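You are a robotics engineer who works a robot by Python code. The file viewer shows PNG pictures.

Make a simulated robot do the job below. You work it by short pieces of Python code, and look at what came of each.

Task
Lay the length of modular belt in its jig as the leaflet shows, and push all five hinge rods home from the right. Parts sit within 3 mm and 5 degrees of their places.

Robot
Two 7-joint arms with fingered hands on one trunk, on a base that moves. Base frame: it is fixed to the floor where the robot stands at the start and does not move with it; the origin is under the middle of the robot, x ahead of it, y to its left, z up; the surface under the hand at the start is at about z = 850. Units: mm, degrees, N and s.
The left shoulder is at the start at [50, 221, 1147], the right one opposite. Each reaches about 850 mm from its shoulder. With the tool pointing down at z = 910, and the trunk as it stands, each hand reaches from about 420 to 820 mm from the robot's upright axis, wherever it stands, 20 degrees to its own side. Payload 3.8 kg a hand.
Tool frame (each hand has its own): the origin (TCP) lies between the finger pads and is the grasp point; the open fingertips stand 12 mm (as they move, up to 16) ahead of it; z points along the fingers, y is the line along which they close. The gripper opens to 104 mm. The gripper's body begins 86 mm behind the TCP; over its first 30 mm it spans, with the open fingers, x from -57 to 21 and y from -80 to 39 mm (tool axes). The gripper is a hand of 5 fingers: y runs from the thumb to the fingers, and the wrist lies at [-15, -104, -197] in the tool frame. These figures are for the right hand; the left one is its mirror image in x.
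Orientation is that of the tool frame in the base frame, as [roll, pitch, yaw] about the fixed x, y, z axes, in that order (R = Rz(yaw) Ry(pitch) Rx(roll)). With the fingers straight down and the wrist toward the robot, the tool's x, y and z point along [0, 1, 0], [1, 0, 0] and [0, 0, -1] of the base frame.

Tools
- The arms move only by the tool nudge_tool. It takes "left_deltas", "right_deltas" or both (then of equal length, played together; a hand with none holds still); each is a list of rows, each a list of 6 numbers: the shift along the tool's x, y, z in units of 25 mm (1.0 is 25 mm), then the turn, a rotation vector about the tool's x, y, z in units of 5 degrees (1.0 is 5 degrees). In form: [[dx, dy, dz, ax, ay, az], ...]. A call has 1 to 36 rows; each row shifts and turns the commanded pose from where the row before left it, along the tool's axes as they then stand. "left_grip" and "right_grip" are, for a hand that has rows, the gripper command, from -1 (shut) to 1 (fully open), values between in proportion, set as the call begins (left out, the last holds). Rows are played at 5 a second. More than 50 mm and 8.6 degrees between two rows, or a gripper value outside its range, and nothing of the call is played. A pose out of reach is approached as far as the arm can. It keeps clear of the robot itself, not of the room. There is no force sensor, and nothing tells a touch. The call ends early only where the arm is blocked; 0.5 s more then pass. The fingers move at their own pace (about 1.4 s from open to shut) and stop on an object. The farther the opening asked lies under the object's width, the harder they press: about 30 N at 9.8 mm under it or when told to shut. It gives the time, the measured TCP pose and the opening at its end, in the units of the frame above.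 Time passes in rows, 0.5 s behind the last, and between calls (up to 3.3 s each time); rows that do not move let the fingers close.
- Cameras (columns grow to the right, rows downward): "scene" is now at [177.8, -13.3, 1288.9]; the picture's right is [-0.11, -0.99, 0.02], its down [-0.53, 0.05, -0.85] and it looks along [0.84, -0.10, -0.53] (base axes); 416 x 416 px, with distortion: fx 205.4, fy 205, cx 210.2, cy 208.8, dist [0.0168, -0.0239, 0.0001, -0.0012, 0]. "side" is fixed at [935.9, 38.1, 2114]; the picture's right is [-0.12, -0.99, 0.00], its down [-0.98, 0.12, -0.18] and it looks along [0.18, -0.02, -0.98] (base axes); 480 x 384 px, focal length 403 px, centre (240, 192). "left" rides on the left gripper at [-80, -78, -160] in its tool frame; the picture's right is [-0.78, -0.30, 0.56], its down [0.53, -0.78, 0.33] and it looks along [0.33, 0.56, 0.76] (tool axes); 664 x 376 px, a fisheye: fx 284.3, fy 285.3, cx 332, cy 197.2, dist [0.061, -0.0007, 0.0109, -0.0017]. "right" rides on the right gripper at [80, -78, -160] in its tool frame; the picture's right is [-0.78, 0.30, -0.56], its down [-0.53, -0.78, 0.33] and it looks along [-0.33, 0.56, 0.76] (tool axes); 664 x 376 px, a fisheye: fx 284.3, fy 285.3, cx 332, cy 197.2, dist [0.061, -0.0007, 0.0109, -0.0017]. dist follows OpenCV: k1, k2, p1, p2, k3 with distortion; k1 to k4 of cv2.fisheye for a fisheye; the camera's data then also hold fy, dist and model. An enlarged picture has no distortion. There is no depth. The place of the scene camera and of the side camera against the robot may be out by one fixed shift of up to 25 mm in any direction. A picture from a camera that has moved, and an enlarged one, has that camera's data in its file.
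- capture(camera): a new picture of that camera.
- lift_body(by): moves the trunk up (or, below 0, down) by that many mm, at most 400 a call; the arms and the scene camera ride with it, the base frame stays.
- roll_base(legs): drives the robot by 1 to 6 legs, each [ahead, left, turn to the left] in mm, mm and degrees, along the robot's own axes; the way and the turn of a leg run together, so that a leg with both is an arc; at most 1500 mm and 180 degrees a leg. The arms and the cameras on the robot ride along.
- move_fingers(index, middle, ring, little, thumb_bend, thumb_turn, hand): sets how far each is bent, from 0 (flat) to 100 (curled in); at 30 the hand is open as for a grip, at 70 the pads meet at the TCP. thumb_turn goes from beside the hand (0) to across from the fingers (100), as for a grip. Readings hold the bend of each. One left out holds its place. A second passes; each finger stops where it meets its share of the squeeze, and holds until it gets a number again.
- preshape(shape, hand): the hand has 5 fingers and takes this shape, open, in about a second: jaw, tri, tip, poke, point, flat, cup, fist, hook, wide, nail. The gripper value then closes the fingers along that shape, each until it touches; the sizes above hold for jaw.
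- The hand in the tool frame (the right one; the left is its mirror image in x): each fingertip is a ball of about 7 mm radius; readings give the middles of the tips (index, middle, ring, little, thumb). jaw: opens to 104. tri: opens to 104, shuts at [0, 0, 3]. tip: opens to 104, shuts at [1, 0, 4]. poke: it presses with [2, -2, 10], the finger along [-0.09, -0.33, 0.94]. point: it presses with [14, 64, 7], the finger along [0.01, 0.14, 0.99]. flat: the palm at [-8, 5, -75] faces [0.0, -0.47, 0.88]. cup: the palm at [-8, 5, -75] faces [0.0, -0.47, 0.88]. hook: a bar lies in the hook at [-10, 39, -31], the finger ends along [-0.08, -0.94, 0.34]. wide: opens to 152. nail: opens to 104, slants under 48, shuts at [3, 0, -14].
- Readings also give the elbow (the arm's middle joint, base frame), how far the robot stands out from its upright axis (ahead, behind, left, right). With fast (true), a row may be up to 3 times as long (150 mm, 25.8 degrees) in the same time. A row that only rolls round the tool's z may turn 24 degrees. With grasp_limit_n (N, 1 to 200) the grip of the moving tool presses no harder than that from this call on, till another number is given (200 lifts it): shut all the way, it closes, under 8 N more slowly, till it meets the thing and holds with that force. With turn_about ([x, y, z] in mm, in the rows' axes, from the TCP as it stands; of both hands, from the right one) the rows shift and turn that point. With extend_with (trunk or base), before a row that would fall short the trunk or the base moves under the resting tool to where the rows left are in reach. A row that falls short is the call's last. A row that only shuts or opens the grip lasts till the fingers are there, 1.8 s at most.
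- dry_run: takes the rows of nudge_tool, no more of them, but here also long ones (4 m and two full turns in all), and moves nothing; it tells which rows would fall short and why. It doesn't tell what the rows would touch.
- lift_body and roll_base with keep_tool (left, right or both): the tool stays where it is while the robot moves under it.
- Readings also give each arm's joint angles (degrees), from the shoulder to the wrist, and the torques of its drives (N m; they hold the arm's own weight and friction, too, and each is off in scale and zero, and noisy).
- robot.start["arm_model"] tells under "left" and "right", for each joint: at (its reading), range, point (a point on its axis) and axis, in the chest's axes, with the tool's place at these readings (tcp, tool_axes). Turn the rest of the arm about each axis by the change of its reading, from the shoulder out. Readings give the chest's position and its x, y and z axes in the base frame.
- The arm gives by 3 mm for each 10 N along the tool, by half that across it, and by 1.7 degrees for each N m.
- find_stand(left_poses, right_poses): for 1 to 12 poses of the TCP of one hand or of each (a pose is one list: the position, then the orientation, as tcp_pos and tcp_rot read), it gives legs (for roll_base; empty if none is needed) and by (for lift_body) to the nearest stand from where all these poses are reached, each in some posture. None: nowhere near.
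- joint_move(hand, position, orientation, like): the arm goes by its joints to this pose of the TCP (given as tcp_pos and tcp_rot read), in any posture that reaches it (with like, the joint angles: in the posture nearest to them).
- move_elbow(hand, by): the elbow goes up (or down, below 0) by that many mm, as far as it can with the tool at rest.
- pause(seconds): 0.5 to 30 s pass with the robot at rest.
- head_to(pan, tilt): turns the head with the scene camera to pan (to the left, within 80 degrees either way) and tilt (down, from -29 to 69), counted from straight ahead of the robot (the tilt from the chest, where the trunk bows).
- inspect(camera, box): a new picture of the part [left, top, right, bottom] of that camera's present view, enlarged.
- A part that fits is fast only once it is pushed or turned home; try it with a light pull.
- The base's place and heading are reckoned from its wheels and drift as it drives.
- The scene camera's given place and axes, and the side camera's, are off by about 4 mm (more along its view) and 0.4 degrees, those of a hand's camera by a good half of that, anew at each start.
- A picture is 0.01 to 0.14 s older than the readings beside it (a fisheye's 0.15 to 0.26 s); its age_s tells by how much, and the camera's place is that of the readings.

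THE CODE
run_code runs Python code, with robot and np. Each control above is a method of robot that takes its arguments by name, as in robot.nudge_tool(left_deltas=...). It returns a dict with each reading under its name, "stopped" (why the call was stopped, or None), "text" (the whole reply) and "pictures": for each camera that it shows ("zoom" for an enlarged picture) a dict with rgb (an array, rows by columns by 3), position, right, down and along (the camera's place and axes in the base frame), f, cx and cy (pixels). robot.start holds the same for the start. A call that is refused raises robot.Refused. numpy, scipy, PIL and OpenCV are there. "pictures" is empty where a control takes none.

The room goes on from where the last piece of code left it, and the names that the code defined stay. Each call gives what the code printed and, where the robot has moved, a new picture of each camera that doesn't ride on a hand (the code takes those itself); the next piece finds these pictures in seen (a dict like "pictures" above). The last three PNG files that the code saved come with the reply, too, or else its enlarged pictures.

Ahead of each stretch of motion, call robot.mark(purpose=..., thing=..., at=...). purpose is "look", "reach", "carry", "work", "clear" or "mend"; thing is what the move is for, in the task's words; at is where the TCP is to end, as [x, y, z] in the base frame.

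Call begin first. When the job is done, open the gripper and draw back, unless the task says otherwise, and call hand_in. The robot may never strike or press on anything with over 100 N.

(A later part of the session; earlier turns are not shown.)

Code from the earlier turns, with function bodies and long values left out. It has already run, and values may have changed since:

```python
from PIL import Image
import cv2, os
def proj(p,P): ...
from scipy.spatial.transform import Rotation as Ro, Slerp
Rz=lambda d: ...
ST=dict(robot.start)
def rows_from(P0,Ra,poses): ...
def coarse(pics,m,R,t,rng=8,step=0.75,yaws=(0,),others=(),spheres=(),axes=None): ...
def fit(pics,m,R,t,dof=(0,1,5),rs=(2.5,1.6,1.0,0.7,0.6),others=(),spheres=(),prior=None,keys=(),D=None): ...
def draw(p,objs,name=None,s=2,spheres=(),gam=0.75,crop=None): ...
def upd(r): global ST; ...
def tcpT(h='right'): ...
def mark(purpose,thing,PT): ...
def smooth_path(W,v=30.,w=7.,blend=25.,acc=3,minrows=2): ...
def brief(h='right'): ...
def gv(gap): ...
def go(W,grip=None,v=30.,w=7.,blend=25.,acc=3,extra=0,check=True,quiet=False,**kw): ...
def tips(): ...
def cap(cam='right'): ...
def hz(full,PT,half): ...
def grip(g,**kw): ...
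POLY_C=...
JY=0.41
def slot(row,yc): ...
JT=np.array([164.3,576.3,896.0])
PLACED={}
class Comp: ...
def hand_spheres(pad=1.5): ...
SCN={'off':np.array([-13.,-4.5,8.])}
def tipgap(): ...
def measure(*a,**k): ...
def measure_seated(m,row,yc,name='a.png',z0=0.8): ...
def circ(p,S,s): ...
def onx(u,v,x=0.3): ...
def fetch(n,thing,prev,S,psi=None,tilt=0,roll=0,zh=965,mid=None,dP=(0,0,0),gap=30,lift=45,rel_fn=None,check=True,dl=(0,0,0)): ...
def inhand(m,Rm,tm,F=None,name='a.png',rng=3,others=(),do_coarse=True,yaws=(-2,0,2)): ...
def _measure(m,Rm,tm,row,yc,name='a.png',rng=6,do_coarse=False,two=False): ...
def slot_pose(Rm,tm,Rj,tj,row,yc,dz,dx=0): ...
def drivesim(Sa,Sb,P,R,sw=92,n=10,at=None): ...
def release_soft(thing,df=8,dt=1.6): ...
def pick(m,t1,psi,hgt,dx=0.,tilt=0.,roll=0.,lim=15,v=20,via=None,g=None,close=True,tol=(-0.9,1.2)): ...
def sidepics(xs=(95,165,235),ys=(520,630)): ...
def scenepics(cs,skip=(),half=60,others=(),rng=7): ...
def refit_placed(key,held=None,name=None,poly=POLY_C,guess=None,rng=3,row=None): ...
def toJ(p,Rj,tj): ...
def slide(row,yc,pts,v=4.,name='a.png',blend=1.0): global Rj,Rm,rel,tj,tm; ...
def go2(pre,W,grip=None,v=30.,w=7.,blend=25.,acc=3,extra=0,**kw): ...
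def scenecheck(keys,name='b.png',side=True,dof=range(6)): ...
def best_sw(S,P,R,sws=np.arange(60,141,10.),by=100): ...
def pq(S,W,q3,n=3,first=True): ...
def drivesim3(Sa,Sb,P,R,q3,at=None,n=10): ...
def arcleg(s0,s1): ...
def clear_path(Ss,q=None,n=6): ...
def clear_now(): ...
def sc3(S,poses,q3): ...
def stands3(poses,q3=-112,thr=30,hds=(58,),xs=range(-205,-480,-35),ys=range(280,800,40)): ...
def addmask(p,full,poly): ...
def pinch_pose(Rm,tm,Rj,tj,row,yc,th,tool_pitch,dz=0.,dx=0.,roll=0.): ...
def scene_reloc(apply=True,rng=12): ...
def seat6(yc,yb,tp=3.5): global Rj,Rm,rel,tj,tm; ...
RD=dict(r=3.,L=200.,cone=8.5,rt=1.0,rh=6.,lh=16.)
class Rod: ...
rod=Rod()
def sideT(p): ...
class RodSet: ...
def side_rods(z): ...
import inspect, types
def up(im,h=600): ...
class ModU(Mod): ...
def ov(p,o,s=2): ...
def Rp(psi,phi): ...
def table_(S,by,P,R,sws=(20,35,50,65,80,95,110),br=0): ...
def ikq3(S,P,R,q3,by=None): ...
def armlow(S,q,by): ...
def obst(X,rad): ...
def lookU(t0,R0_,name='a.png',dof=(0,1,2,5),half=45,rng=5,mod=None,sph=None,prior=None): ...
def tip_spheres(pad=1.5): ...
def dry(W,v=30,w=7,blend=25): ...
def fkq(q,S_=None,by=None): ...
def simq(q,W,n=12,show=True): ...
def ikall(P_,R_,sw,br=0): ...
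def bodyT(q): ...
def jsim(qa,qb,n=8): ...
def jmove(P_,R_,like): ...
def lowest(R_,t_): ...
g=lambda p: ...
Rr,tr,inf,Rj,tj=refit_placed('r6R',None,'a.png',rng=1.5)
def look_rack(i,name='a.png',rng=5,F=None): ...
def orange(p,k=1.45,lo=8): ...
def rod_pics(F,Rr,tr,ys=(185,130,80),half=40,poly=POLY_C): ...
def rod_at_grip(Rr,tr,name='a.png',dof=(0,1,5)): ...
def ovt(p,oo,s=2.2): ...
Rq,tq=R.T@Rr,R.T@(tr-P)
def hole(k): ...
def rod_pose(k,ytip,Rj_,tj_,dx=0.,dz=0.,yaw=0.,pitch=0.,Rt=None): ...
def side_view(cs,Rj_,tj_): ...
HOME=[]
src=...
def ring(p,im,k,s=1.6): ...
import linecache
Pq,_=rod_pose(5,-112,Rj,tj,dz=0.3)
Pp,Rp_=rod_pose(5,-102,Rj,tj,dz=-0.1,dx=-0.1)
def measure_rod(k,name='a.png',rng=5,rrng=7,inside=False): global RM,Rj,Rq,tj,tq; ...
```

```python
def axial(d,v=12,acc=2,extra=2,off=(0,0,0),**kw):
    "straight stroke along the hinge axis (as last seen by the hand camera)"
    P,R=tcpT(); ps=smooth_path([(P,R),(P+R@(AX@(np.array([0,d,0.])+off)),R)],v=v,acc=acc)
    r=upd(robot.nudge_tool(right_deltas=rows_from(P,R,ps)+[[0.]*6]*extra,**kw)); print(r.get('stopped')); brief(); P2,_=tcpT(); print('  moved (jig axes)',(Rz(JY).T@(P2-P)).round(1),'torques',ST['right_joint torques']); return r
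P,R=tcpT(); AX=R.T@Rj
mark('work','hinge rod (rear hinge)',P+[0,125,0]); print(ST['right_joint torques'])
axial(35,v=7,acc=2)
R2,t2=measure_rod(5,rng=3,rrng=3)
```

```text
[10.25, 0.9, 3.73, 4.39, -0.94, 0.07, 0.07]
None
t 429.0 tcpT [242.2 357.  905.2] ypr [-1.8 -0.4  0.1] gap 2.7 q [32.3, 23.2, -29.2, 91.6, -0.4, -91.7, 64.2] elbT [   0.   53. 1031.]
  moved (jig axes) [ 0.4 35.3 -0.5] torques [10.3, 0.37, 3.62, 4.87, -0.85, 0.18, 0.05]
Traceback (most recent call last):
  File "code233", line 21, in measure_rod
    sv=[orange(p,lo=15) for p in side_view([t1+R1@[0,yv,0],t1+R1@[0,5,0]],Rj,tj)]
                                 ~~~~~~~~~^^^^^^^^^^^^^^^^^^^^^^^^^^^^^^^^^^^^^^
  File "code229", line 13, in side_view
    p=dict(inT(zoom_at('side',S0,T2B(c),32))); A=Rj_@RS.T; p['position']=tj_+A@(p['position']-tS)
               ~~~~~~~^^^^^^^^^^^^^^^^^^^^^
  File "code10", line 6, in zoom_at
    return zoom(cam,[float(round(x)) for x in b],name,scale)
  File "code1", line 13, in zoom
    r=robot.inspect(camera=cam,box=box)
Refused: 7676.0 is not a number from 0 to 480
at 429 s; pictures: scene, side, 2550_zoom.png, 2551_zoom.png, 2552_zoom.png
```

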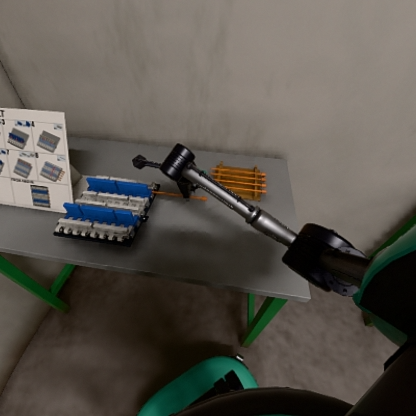

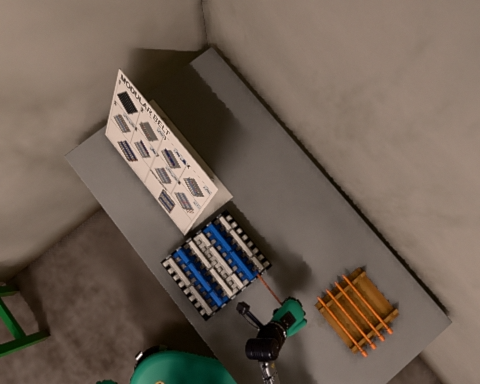

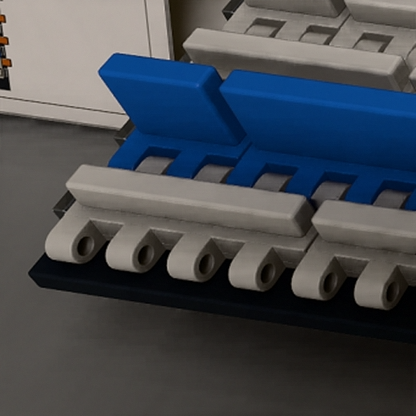

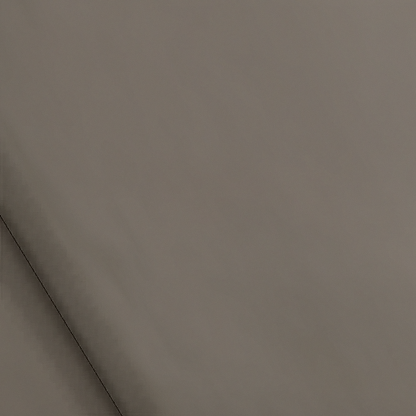

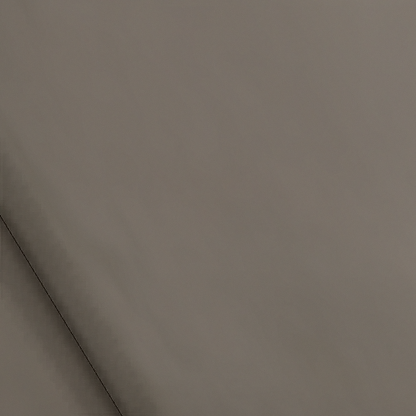

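```python
def measure_in(k,gap0,name='a.png',hand=True,rng=6):
    "pose of a partly inserted rod in the jig frame (head camera + overhead), from a guess of the head's gap to the belt"
    h=hole(k); Cm=Comp(list(PLACED.values())+HOME); Rj_,tj_=Rz(JY),JT.copy(); sph=hand_spheres(2.5)
    R1,t1=Rj_,tj_+Rj_@[h[0],h[1]-gap0,h[2]]; Fs=cap('scene'); o=SCN['off']; so=[(c+o,r) for c,r in sph]; ho=[(rod,R1,t1+o)]
    ps=[hz(Fs,c+o,55) for c in (tj_+Rj_@[h[0],-108,7],slot(1.3,-60),slot(5.5,-60),slot(3.5,20),slot(1.3,60))]
    Ra,ta=coarse(ps,Cm,Rj_,tj_+o,rng=3,step=.8,others=ho,spheres=so); Ra,ta,i2=fit(ps,Cm,Ra,ta,dof=(0,1,2,5),rs=(3,2,1.2,.8,.6),others=ho,spheres=so)
    qs=[]
    for q in (ps[0],hz(Fs,t1+R1@[0,5,0]+o,55)):
        q=orange(q,lo=12); D=Rj_@Ra.T; q['position']=D@(q['position']-ta)+tj_
        for k_ in ('right','down','along'): q[k_]=D@q[k_]
        qs.append(q)
    sv=[orange(p,lo=15) for p in side_view([tj_+Rj_@[h[0],-108,7],t1+R1@[0,5,0]],Rj_,tj_)]; oth=[(Cm,Rj_,tj_)]
    R1,t1=coarse(qs+sv,rod,R1,t1,rng=rng,step=.6,others=oth,spheres=sph,axes=np.array([[0.2,0,0],[0,1,0]]))
    R1,t1,inf=fit(qs+sv,rod,R1,t1,dof=(0,1,2,3,5) if gap0>25 else (0,1,2),rs=(3,2,1.4,1,.8),others=oth,spheres=sph,prior=(.05,.02,.05,.2,.2,.2))
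    a=Rj_.T@R1[:,1]; b=Rj_.T@(t1-tj_); at=b+a*(h[1]-b[1])/a[1]
    print('rod %d: head gap %.2f | at the face dx %.2f dz %.2f | at the head dx %.2f dz %.2f'%(k,h[1]-b[1],at[0]-h[0],at[2]-h[2],b[0]-h[0],b[2]-h[2]),inf,'scene',i2['inl'])
    if name:
        ob=[(Cm,Rj_,tj_),(rod,R1,t1)]; ims=[up(draw(p,ob,None,1.6,gam=.6,spheres=sph),600) for p in (qs[0] if gap0<40 else qs[1],sv[0] if gap0<40 else sv[1])]
        F=cap(); ims=[up((255*(hz(F,tj_+Rj_@[h[0],-95,7],45)['rgb']/255.)**.6).astype(np.uint8),600)]+ims
        Image.fromarray(np.hstack(ims)).save(name)
    return h[1]-b[1],b
gap,b=measure_in(5,166)
```

```text
rod 5: head gap 165.87 | at the face dx -0.35 dz 0.70 | at the head dx -0.09 dz -0.93 {'n': 372, 'used': 363, 'med': 0.251, 'inl': 0.56} scene 0.65
at 429 s; pictures: a.png
```

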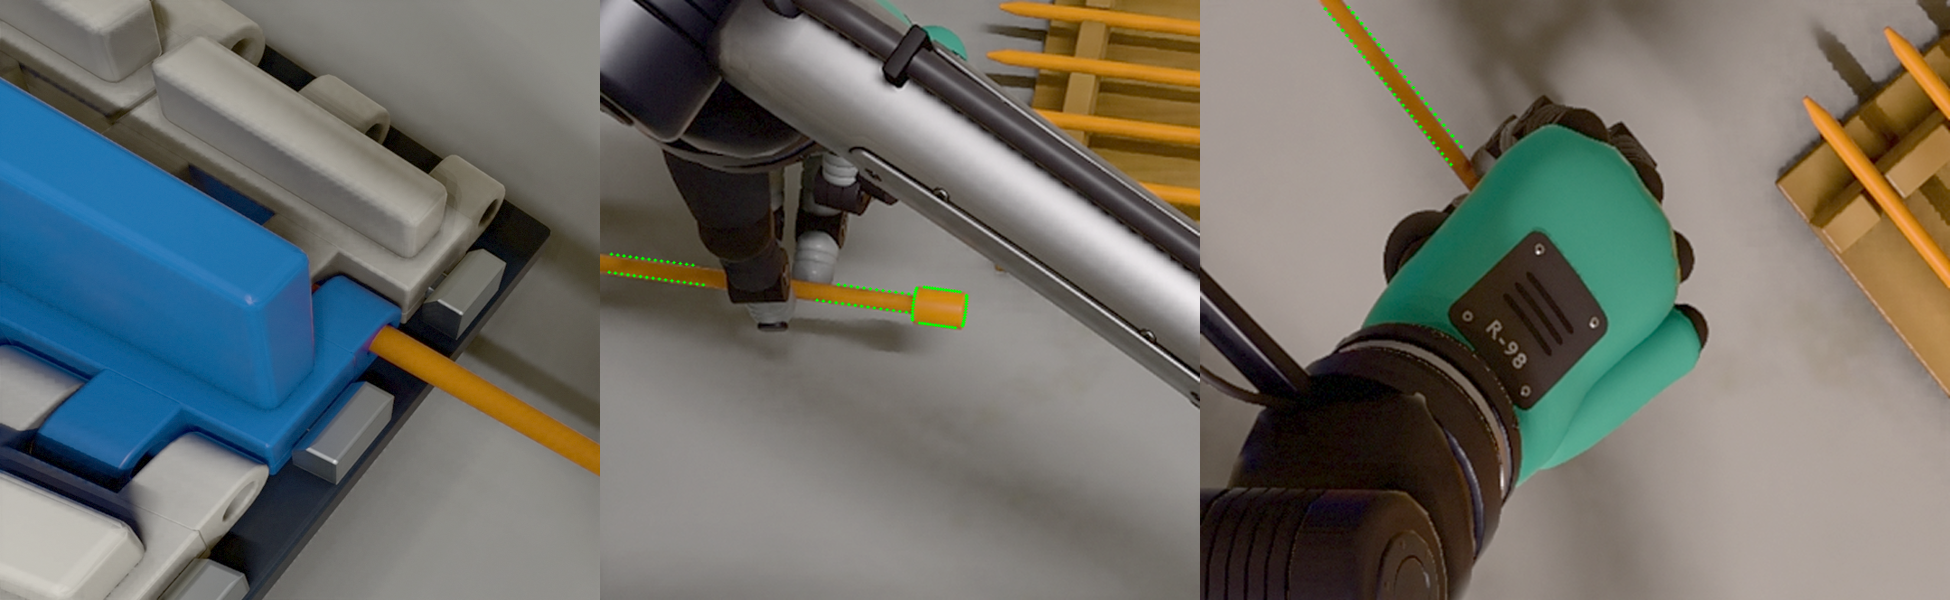

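```python
axial(90,v=12,acc=2,off=(-0.3,0,1.0))
gap,b=measure_in(5,76)
P,R=tcpT(); print('tips in jig frame',((tips()-JT)@Rz(JY)-hole(5))[[0,1,4]].round(1))
```

```text
None
t 431.5 tcpT [241.5 446.3 904.6] ypr [-1.8 -0.3  0.1] gap 0.1 q [44.3, 10.1, -34.1, 71.1, -5.1, -88.0, 66.5] elbT [   2.  137. 1058.]
  moved (jig axes) [-0.1 89.3 -0.7] torques [12.21, -2.47, 2.75, 5.03, -0.74, 0.12, 0.04]
rod 5: head gap 74.07 | at the face dx -0.46 dz -0.48 | at the head dx 2.40 dz -5.75 {'n': 251, 'used': 175, 'med': 0.175, 'inl': 0.53} scene 0.67
tips in jig frame [[  6.4 -23.3  -1.5]
 [  5.9 -39.   -2.5]
 [ -9.3 -30.   -1.8]]
at 432 s; pictures: scene, side, a.png
```

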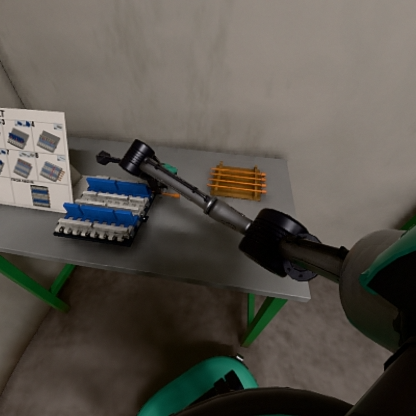

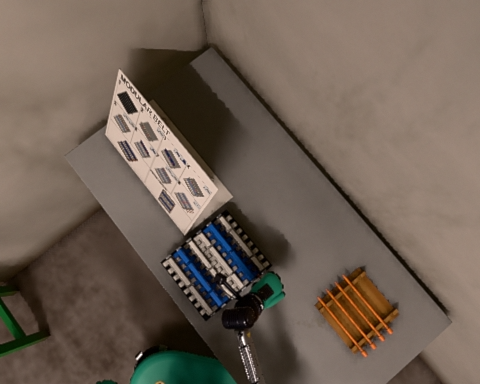

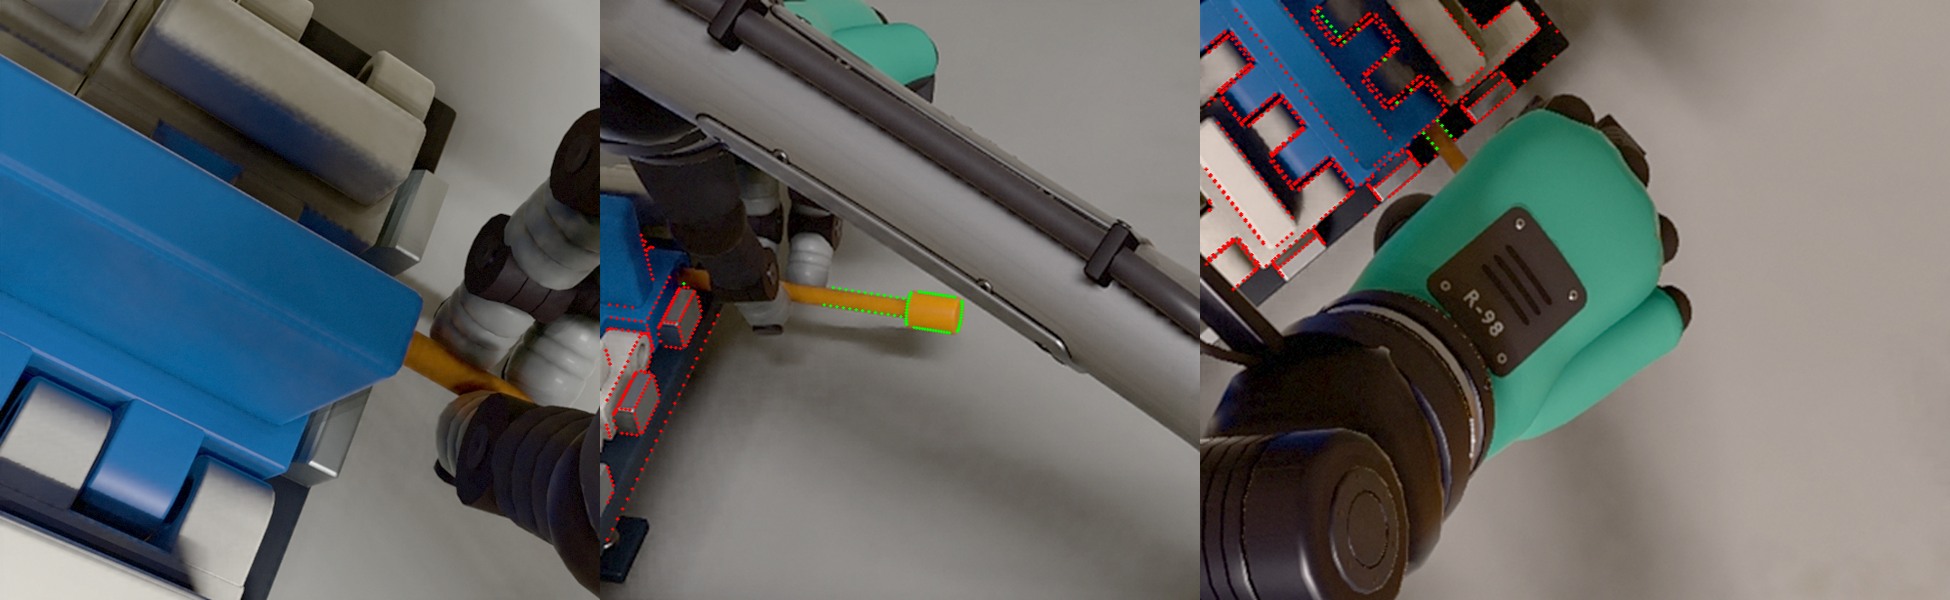

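```python
scenecheck(['r5R','r5L','r6M'],name='a.png',side=False)
```

```text
scene-jig [-12.9  -4.7   8.6] {'n': 6862, 'used': 6756, 'med': 0.206, 'inl': 0.72}
r5R [-0.1   0.07  0.45] [ 0.3 -0.3  0.2] 0.87
r5L [ 1.39  2.14 -0.99] [ 0.3 -0.2  0.3] 0.94
r6M [ 2.42  2.74 -1.51] [0.2 0.2 0.1] 0.7
at 432 s; pictures: a.png
```

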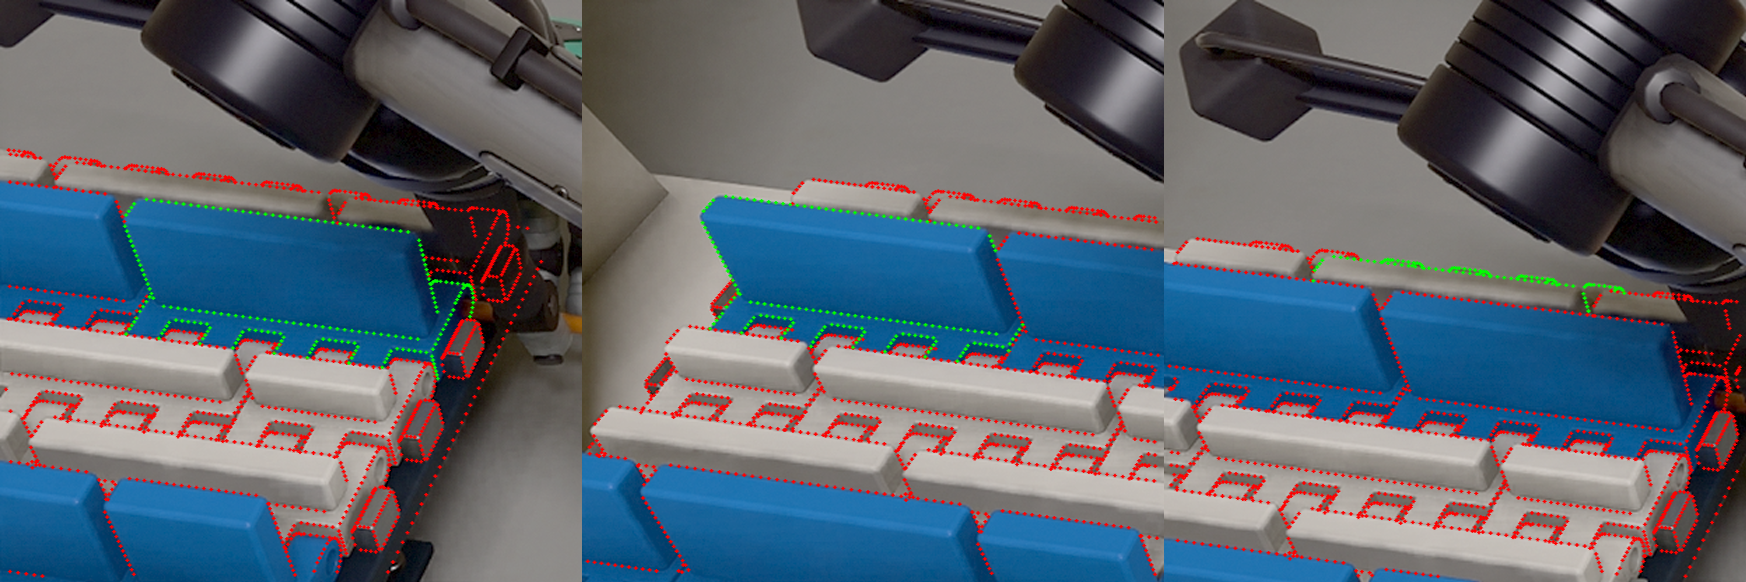

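```python
IDX=np.array([8.6,3.6,4.3])
def push_pose(k,gap,off,roll=25,idx=IDX):
    "TCP pose with the index tip's ball touching the head's end at that head gap"
    h=hole(k); Rt=Rp(JY-3,-roll); c=JT+Rz(JY)@(h+[off[0],-(gap+RD['lh']+6.6)+off[1],off[2]]); return c-Rt@idx,Rt
P,R=tcpT(); OFF=np.array([-0.8,0,-0.7])
Pb,Rb=push_pose(5,76+7,OFF,idx=np.array([8.6,0,4.3]))
mark('work','hinge rod (rear hinge)',push_pose(5,0,OFF)[0])
go2([(0,0,0),(0,-0.3,0.3)],[(P+(Pb-P)*[1,.25,.25],Rp(JY-2.5,-5)),(Pb,Rb)],grip=gv(23),v=22,w=7,blend=10,acc=2)
grip(-1,grasp_limit_n=12)
gap,b=measure_in(5,75)
print('tips in jig frame',((tips()-JT)@Rz(JY)-hole(5))[[0,1,4]].round(1))
```

```text
t 434.6 tcpT [241.  362.6 906.1] ypr [-2.2 -0.3 25.2] gap 23.7 q [17.2, 27.9, -18.3, 102.2, 6.9, -69.7, 73.9] elbT [ -31.  -10. 1012.]
gap 0.0 [[9.3, 4.0, 3.7], [-8.6, 4.1, 2.3]] [-0.9, -5.1, 3.3] [70.0, 71.0, 96.0, 97.0, 70.0, 100.0] t 435.9
rod 5: head gap 75.97 | at the face dx -0.97 dz -0.76 | at the head dx -1.53 dz -1.87 {'n': 523, 'used': 499, 'med': 0.204, 'inl': 0.66} scene 0.64
tips in jig frame [[   2.6 -105.6    0.3]
 [   2.  -122.4   -6. ]
 [  -6.9 -114.6   -3.7]]
at 436 s; pictures: scene, side, a.png
```

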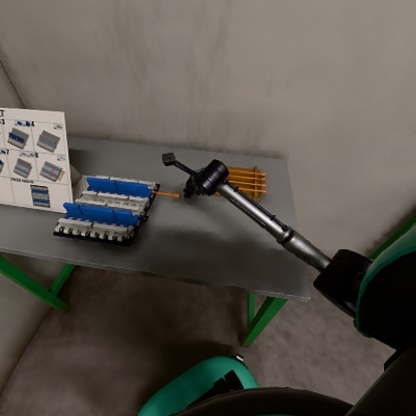

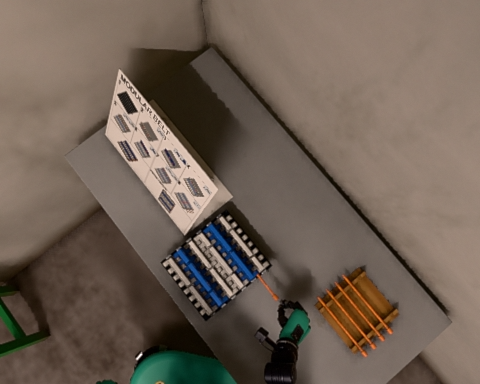

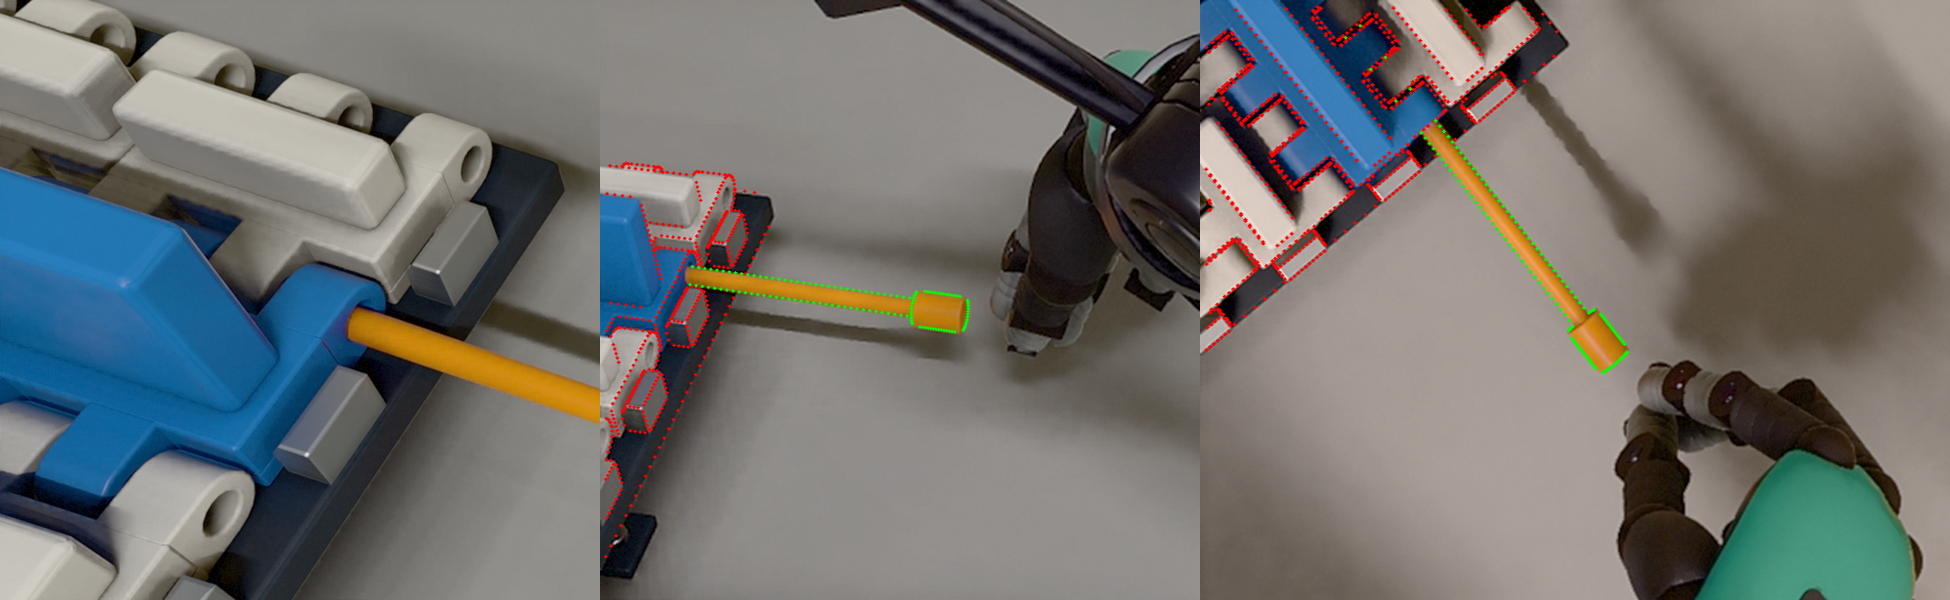

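```python
def look_jig(k,held=(),rng=5):
    global Rj,tj
    F=cap(); h=hole(k); sph=hand_spheres(2.5); Cm=Comp(list(PLACED.values())+HOME); xs=np.clip([h[0]-65,h[0],h[0]+65],-90,90)
    pj=[addmask(hz(F,JT+Rz(JY)@[x,-85,10],42),F,POLY_C) for x in xs]+[addmask(hz(F,JT+Rz(JY)@[x,y,20],50),F,POLY_C) for x,y in ((xs[0],-10),(xs[2],-10),(xs[1],55))]
    Rj,tj=coarse(pj[:3],Cm,Rz(JY),JT.copy(),rng=rng,step=.8,others=held,spheres=sph); Rj,tj,info=fit(pj,Cm,Rj,tj,dof=(0,1,2,5),rs=(3,2,1.2),others=held,spheres=sph)
    Rj,tj,info=fit(pj,Cm,Rj,tj,dof=range(6),rs=(1.2,.9,.7,.6),others=held,spheres=sph)
    print('jig',(tj-JT).round(2),(Ro.from_matrix(Rj).as_euler('ZYX',degrees=True)-[JY,0,0]).round(2),info['inl'],'| tips from the hole',((tips()-tj)@Rj-h)[[0,1,4]].round(1).tolist()); return F,Cm
F,Cm=look_jig(5); P,R=tcpT(); h=hole(5)
Rr,tr=Rj,tj+Rj@b
p=hz(F,P+[0,15,0],32); pS=side_view([P+[0,15,0]],Rj,tj)[0]
def ovt2(p,s=1.6):
    im=draw(p,[(rod,Rr,tr)],None,s,gam=.6)
    for q in tips()[[0,1,4]]:
        uv=proj(p,q)[0]*s; d=(q-p['position'])@p['along']; cv2.circle(im,(int(uv[0]),int(uv[1])),int(6.5*p['f']/d*s),(255,255,0),1)
    return im
Image.fromarray(np.hstack([up(ovt2(p),800),up(ovt2(pS,2.5),800)])).save('a.png')
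```

```text
jig [-0.82 -0.09 -2.03] [-0.06  0.22  0.02] 0.63 | tips from the hole [[3.6, -105.4, 2.7], [3.0, -122.2, -3.6], [-5.9, -114.4, -1.3]]
at 436 s; pictures: a.png
```

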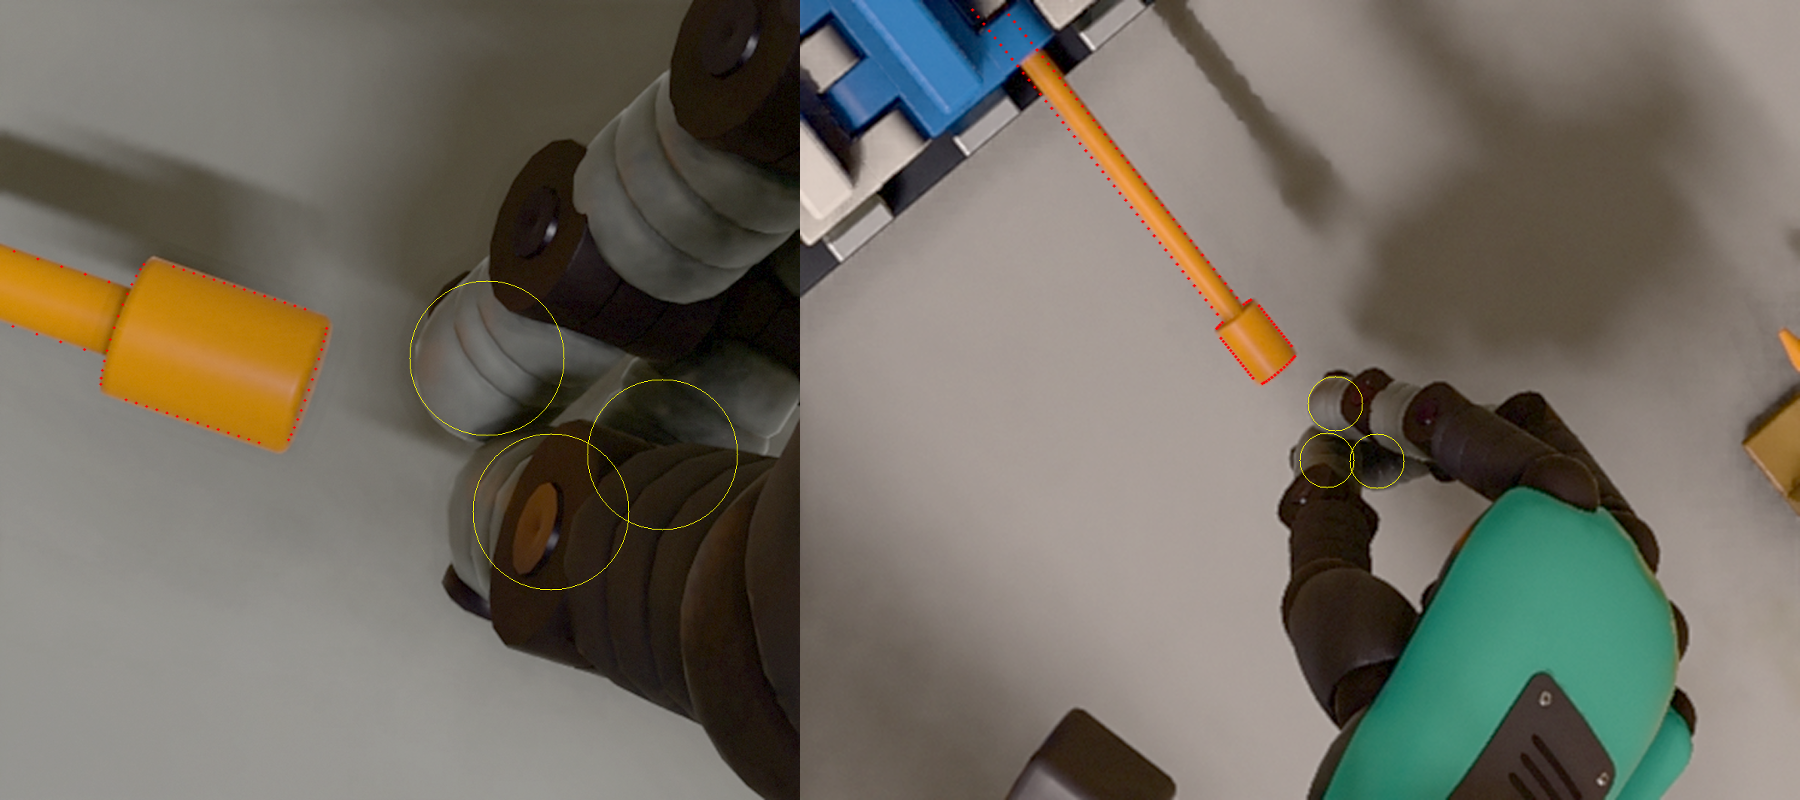

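```python
def tipto(k,pts,v=12,blend=3,acc=2,extra=2,**kw):
    "move so that the index tip's middle passes the points (dx, y, dz) from hole k, jig as last seen"
    P,R=tcpT(); c=tips()[0]; W=[(P+tj+Rj@(hole(k)+np.array(q,float))-c,R) for q in pts]
    return go(W,v=v,blend=blend,acc=acc,extra=extra,**kw)
tipto(5,[(-1.2,-101,-1.6),(-0.3,-27,0.2)],v=11,blend=3)
print(ST['right_joint torques']); F,Cm=look_jig(5); gap,b=measure_in(5,5,rng=5)
```

```text
t 438.8 tcpT [237.2 439.6 903.2] ypr [-2.2 -0.3 25.1] gap 0.0 q [27.8, 17.5, -24.7, 89.6, 0.0, -70.0, 75.6] elbT [ -25.   66. 1012.]
[10.23, -0.52, 2.95, 5.3, -0.64, 0.39, 0.0]
jig [ 0.2  -1.53  0.39] [-0.05  0.17  0.04] 0.75 | tips from the hole [[-2.1, -27.7, -0.6], [-3.3, -42.8, -6.9], [-8.0, -34.3, -2.9]]
rod 5: head gap 3.36 | at the face dx -0.24 dz -0.36 | at the head dx -0.24 dz -0.36 {'n': 183, 'used': 159, 'med': 0.119, 'inl': 0.6} scene 0.65
at 452 s; pictures: scene, side, a.png
```

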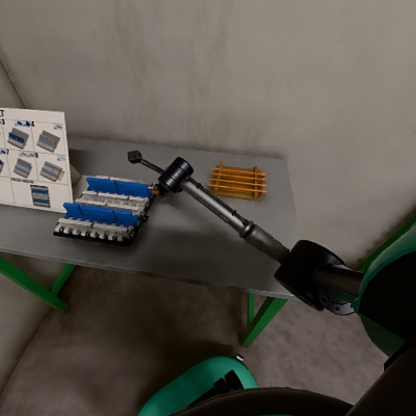

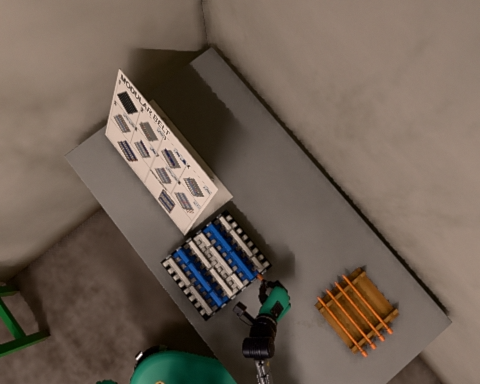

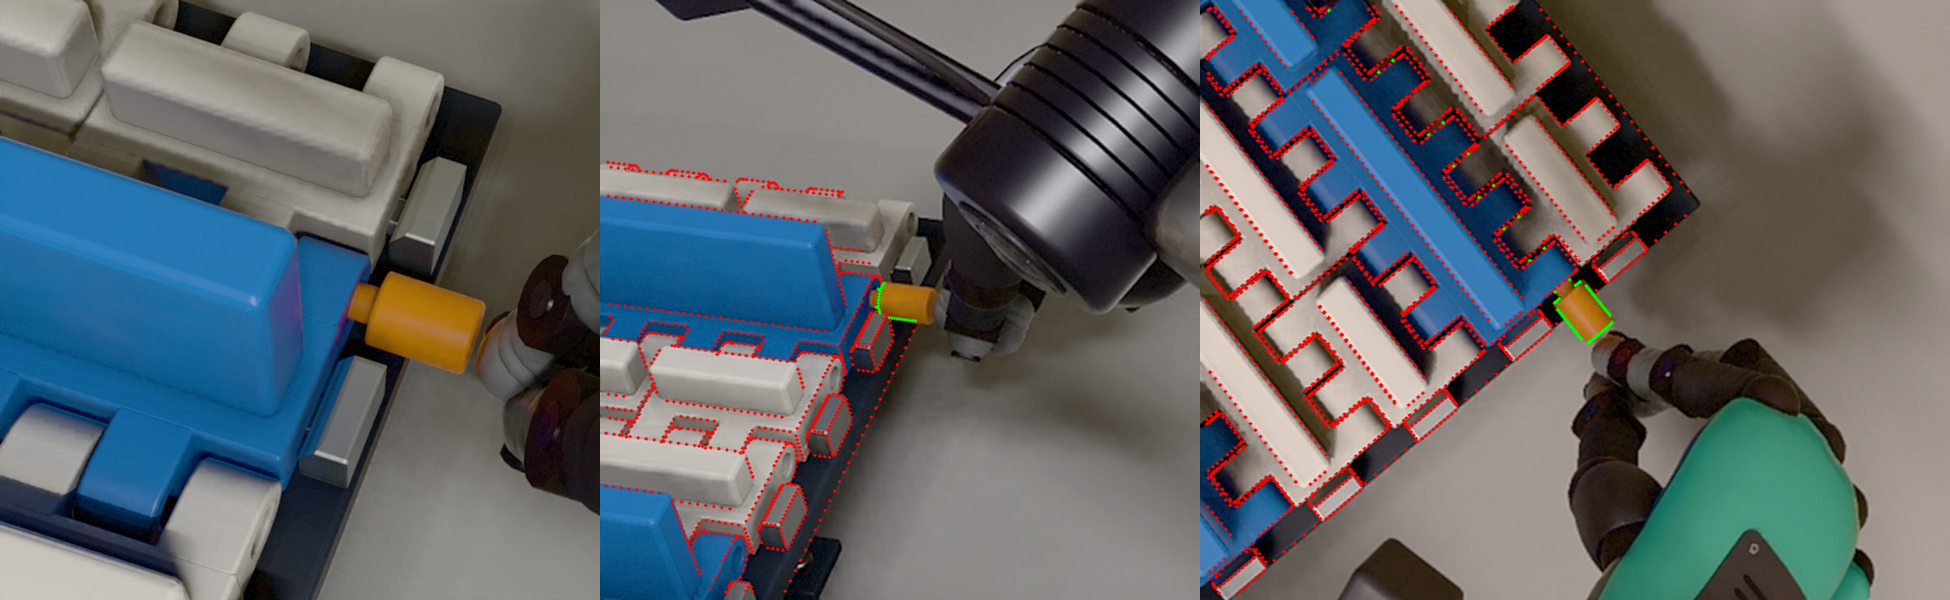

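```python
P0_,_=tcpT(); tq0=np.array(ST['right_joint torques'])
tipto(5,[(-0.6,-18.3,0.0)],v=3.5,acc=1.5,extra=2)
P1_,_=tcpT(); print('moved',(P1_-P0_).round(1),'dtorque',(np.array(ST['right_joint torques'])-tq0).round(2),ST['right_fingertips'])
F,Cm=look_jig(5); gap,b=measure_in(5,0,rng=4)
```

```text
t 456.0 tcpT [237.3 445.9 903.7] ypr [-2.4 -0.2 24.9] gap 0.0 q [28.9, 16.5, -25.1, 88.1, -0.6, -70.2, 75.7] elbT [ -26.   70. 1016.]
moved [0.1 6.2 0.5] dtorque [ 1.5  -3.1  -0.94  1.1   0.64  0.83  0.17] [[8.0, 1.9, 4.2], [-8.3, 2.0, 2.7], [-24.7, -6.2, -61.8], [-36.5, -7.4, -66.8], [-0.4, -4.8, 2.8]]
jig [-0.54 -1.15  0.6 ] [-0.03  0.41 -0.03] 0.62 | tips from the hole [[-1.0, -21.3, 0.1], [-1.6, -36.7, -5.5], [-8.0, -29.2, -2.3]]
rod 5: head gap -0.98 | at the face dx 0.48 dz -0.63 | at the head dx 0.48 dz -0.63 {'n': 97, 'used': 70, 'med': 0.069, 'inl': 0.63} scene 0.64
at 470 s; pictures: scene, side, a.png
```

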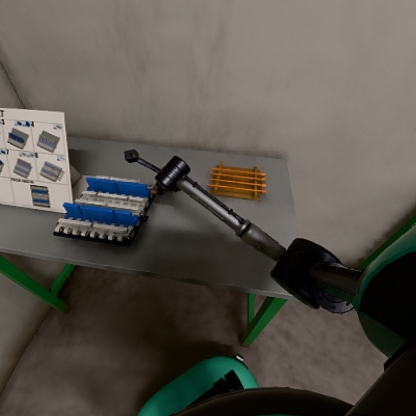

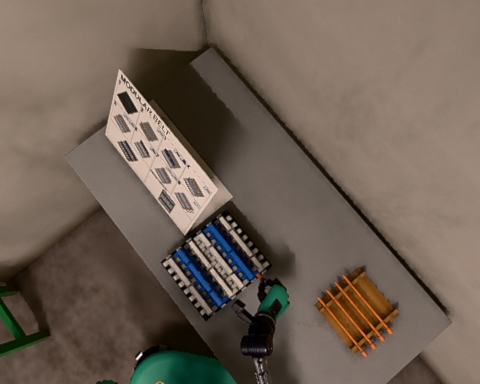

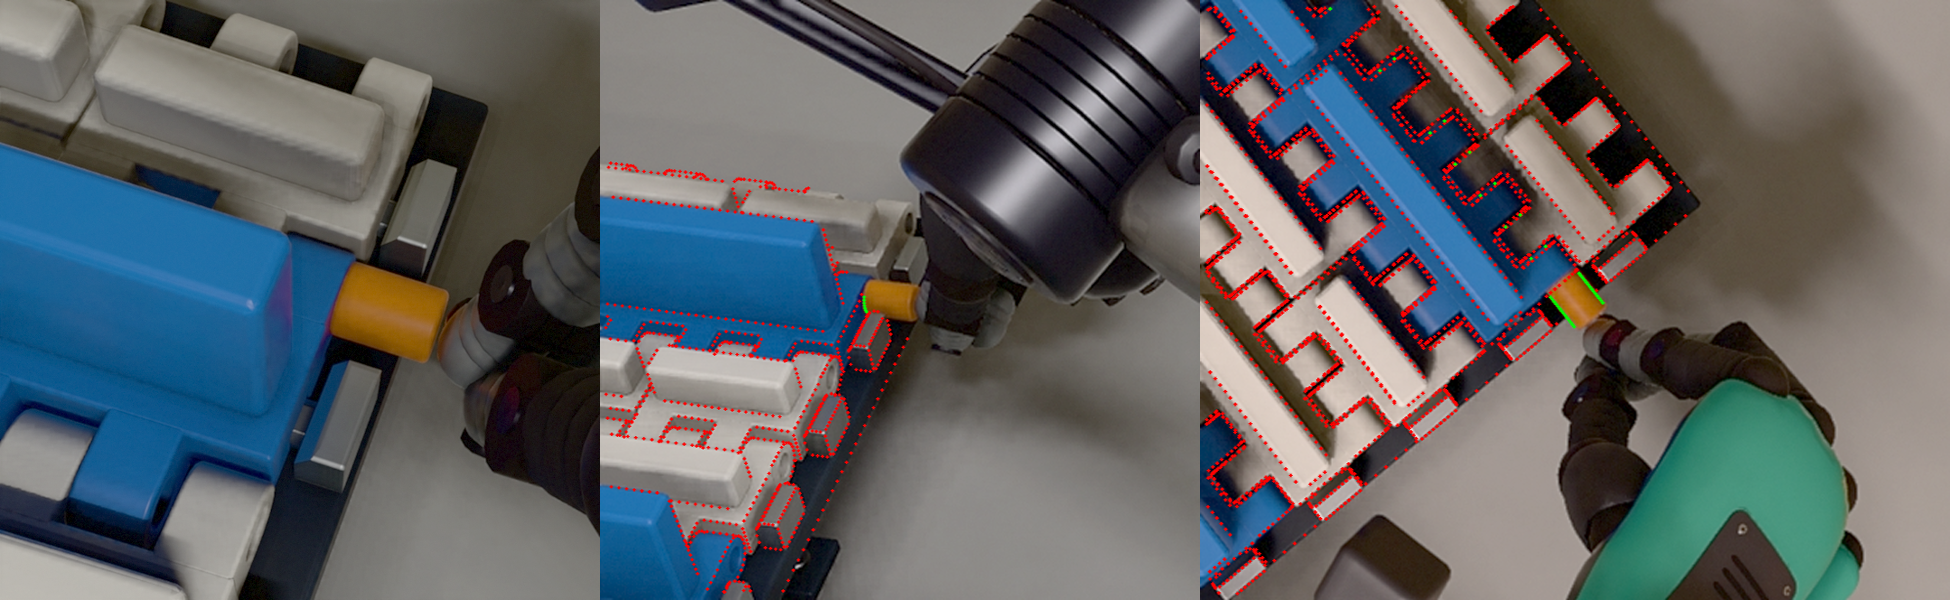

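```python
P,R=tcpT(); c=tips()[0]; pt=lambda q:P+tj+Rj@(hole(5)+np.array(q,float))-c
# the commanded pose stands about 3 mm ahead of the measured one
r=upd(robot.nudge_tool(right_deltas=[[float(x) for x in np.r_[R.T@Rj@[0,2,0]/25,0,0,0]]]*2+[[0.]*6])); P1_,_=tcpT()
print('moved',(P1_-P).round(1),'dtorque',(np.array(ST['right_joint torques'])-tq0).round(2),ST['right_fingertips'],r.get('stopped'))
F=cap(); Image.fromarray(up((255*(hz(F,tj+Rj@(hole(5)+[0,-8,0]),26)['rgb']/255.)**.6).astype(np.uint8),800)).save('a.png')
```

```text
moved [ 0.8  0.5 -1. ] dtorque [ 2.58 -6.4  -1.96  1.94  1.64  1.7   0.32] [[8.2, 1.0, 2.9], [-9.2, 0.4, 3.5], [-24.7, -6.2, -61.8], [-36.5, -7.4, -66.8], [-1.6, -5.1, 2.9]] None
at 474 s; pictures: scene, side, a.png
```

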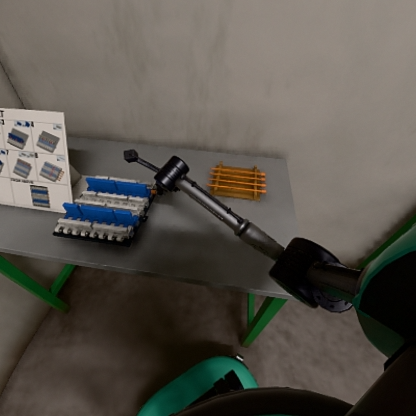

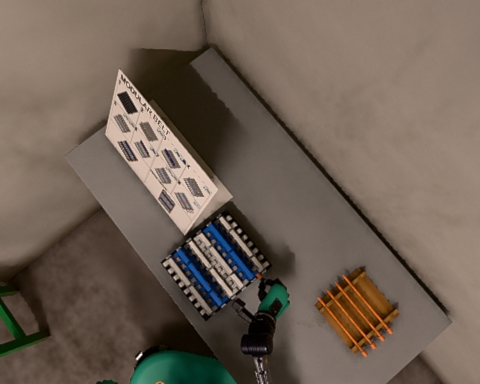

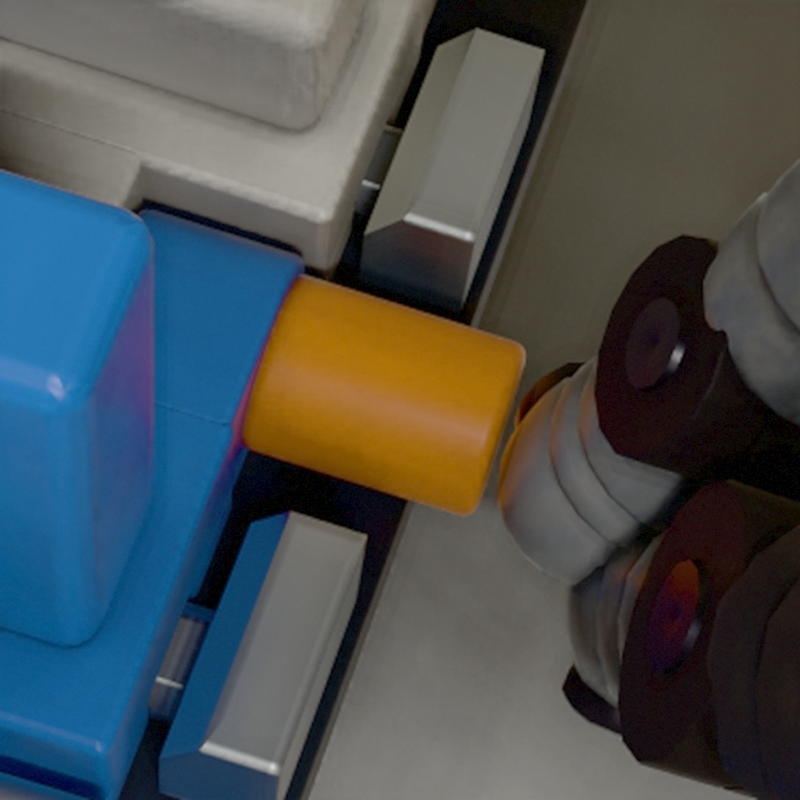

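```python
def relpath(pts,v=6,blend=2,acc=1.5,extra=1,**kw):
    "offsets in jig axes from the commanded pose, no turn"
    P,R=tcpT(); ps=smooth_path([(P,R)]+[(P+Rj@np.array(q,float),R) for q in pts],v=v,blend=blend,acc=acc)
    r=upd(robot.nudge_tool(right_deltas=rows_from(P,R,ps)+[[0.]*6]*extra,**kw)); brief(); print('  tq',ST['right_joint torques'],r.get('stopped')); return r
relpath([(0,-10.5,0),(0.3,-10,15.5),(0.6,4.3,15.5),(0.6,4.3,10.6)],v=7,blend=2.5,extra=2)
F,Cm=look_jig(5); imA=up((255*(hz(F,tj+Rj@(hole(5)+[0,-8,0]),26)['rgb']/255.)**.6).astype(np.uint8),700)
Fs=cap('scene'); imB=up((255*(hz(Fs,JT+Rz(JY)@(hole(5)+[0,-8,0])+SCN['off'],30)['rgb']/255.)**.6).astype(np.uint8),700)
Image.fromarray(np.hstack([imA,imB])).save('a.png')
```

```text
t 478.6 tcpT [237.9 457.8 914.5] ypr [-2.2 -0.3 25.1] gap 0.0 q [31.2, 16.0, -26.1, 87.1, -0.2, -71.1, 76.1] elbT [ -19.   80. 1020.]
  tq [10.59, -1.16, 2.77, 5.02, -0.62, 0.41, 0.02] None
jig [-0.21 -1.22  0.4 ] [-0.07  0.34 -0.01] 0.65 | tips from the hole [[-2.5, -8.5, 11.5], [-2.3, -25.5, 4.3], [-8.0, -17.5, 9.0]]
at 479 s; pictures: scene, side, a.png
```

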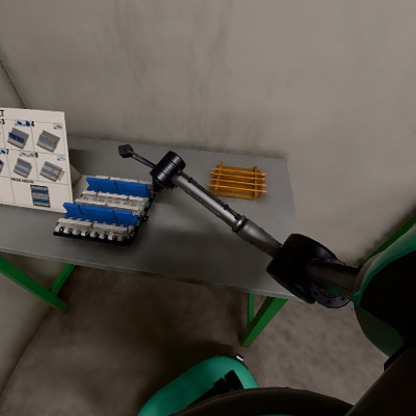

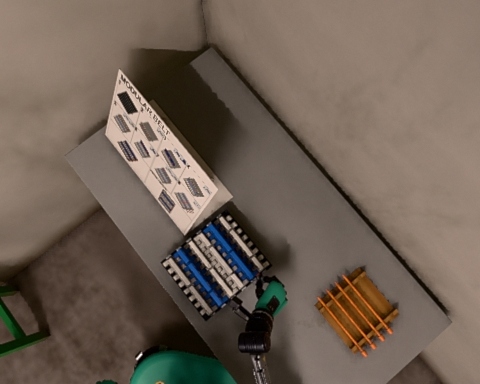

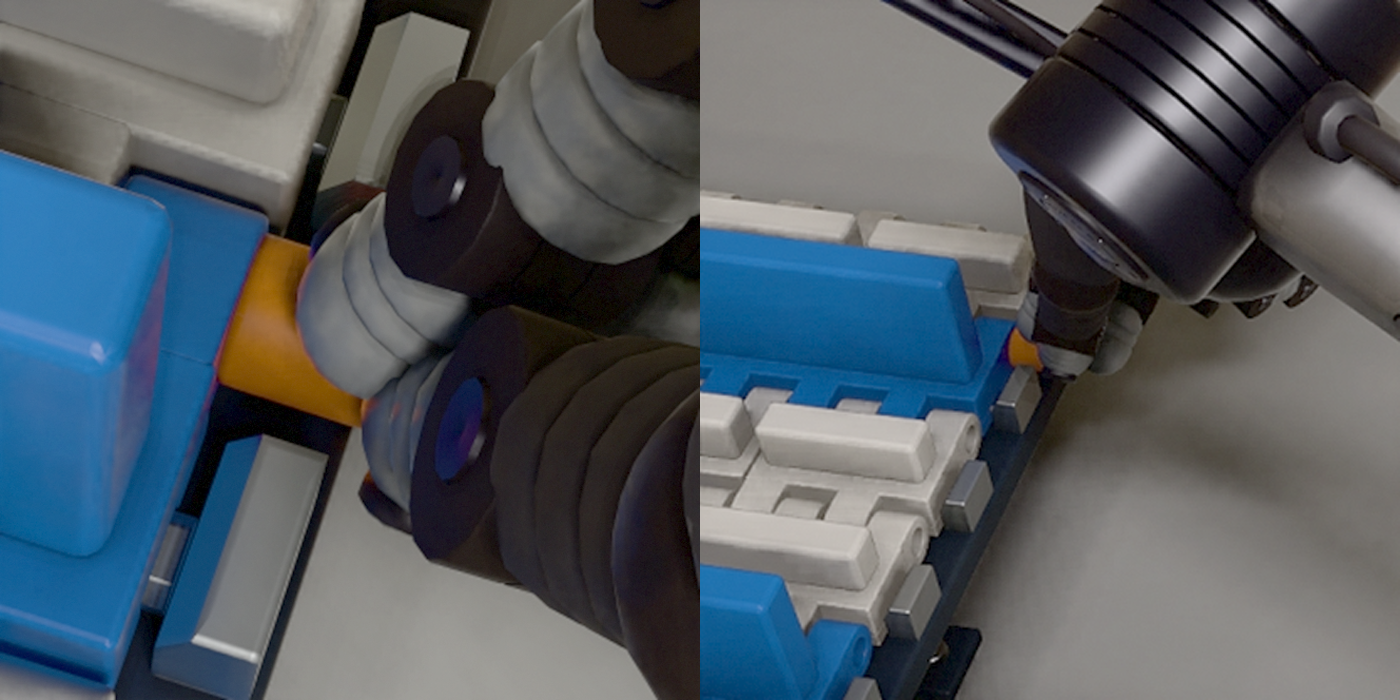

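```python
relpath([(0,-0.3,-1.2),(0,-5.5,-1.2)],v=2.5,blend=0.3,acc=1.2,extra=2)
F,Cm=look_jig(5); imC=up((255*(hz(F,tj+Rj@(hole(5)+[0,-8,0]),26)['rgb']/255.)**.6).astype(np.uint8),700)
Image.fromarray(np.hstack([imA,imC])).save('a.png')
```

```text
t 479.9 tcpT [237.9 452.1 913.5] ypr [-2.3 -0.4 25.1] gap 0.0 q [30.3, 16.7, -25.7, 88.1, 0.2, -71.0, 75.9] elbT [ -19.   72. 1016.]
  tq [10.03, -0.85, 2.53, 4.8, -0.47, 0.19, -0.04] None
jig [-0.45 -0.61  0.45] [-0.1   0.23 -0.02] 0.64 | tips from the hole [[0.2, -13.4, 10.9], [-0.6, -29.7, 3.7], [-7.0, -23.6, 7.1]]
at 486 s; pictures: scene, side, a.png
```

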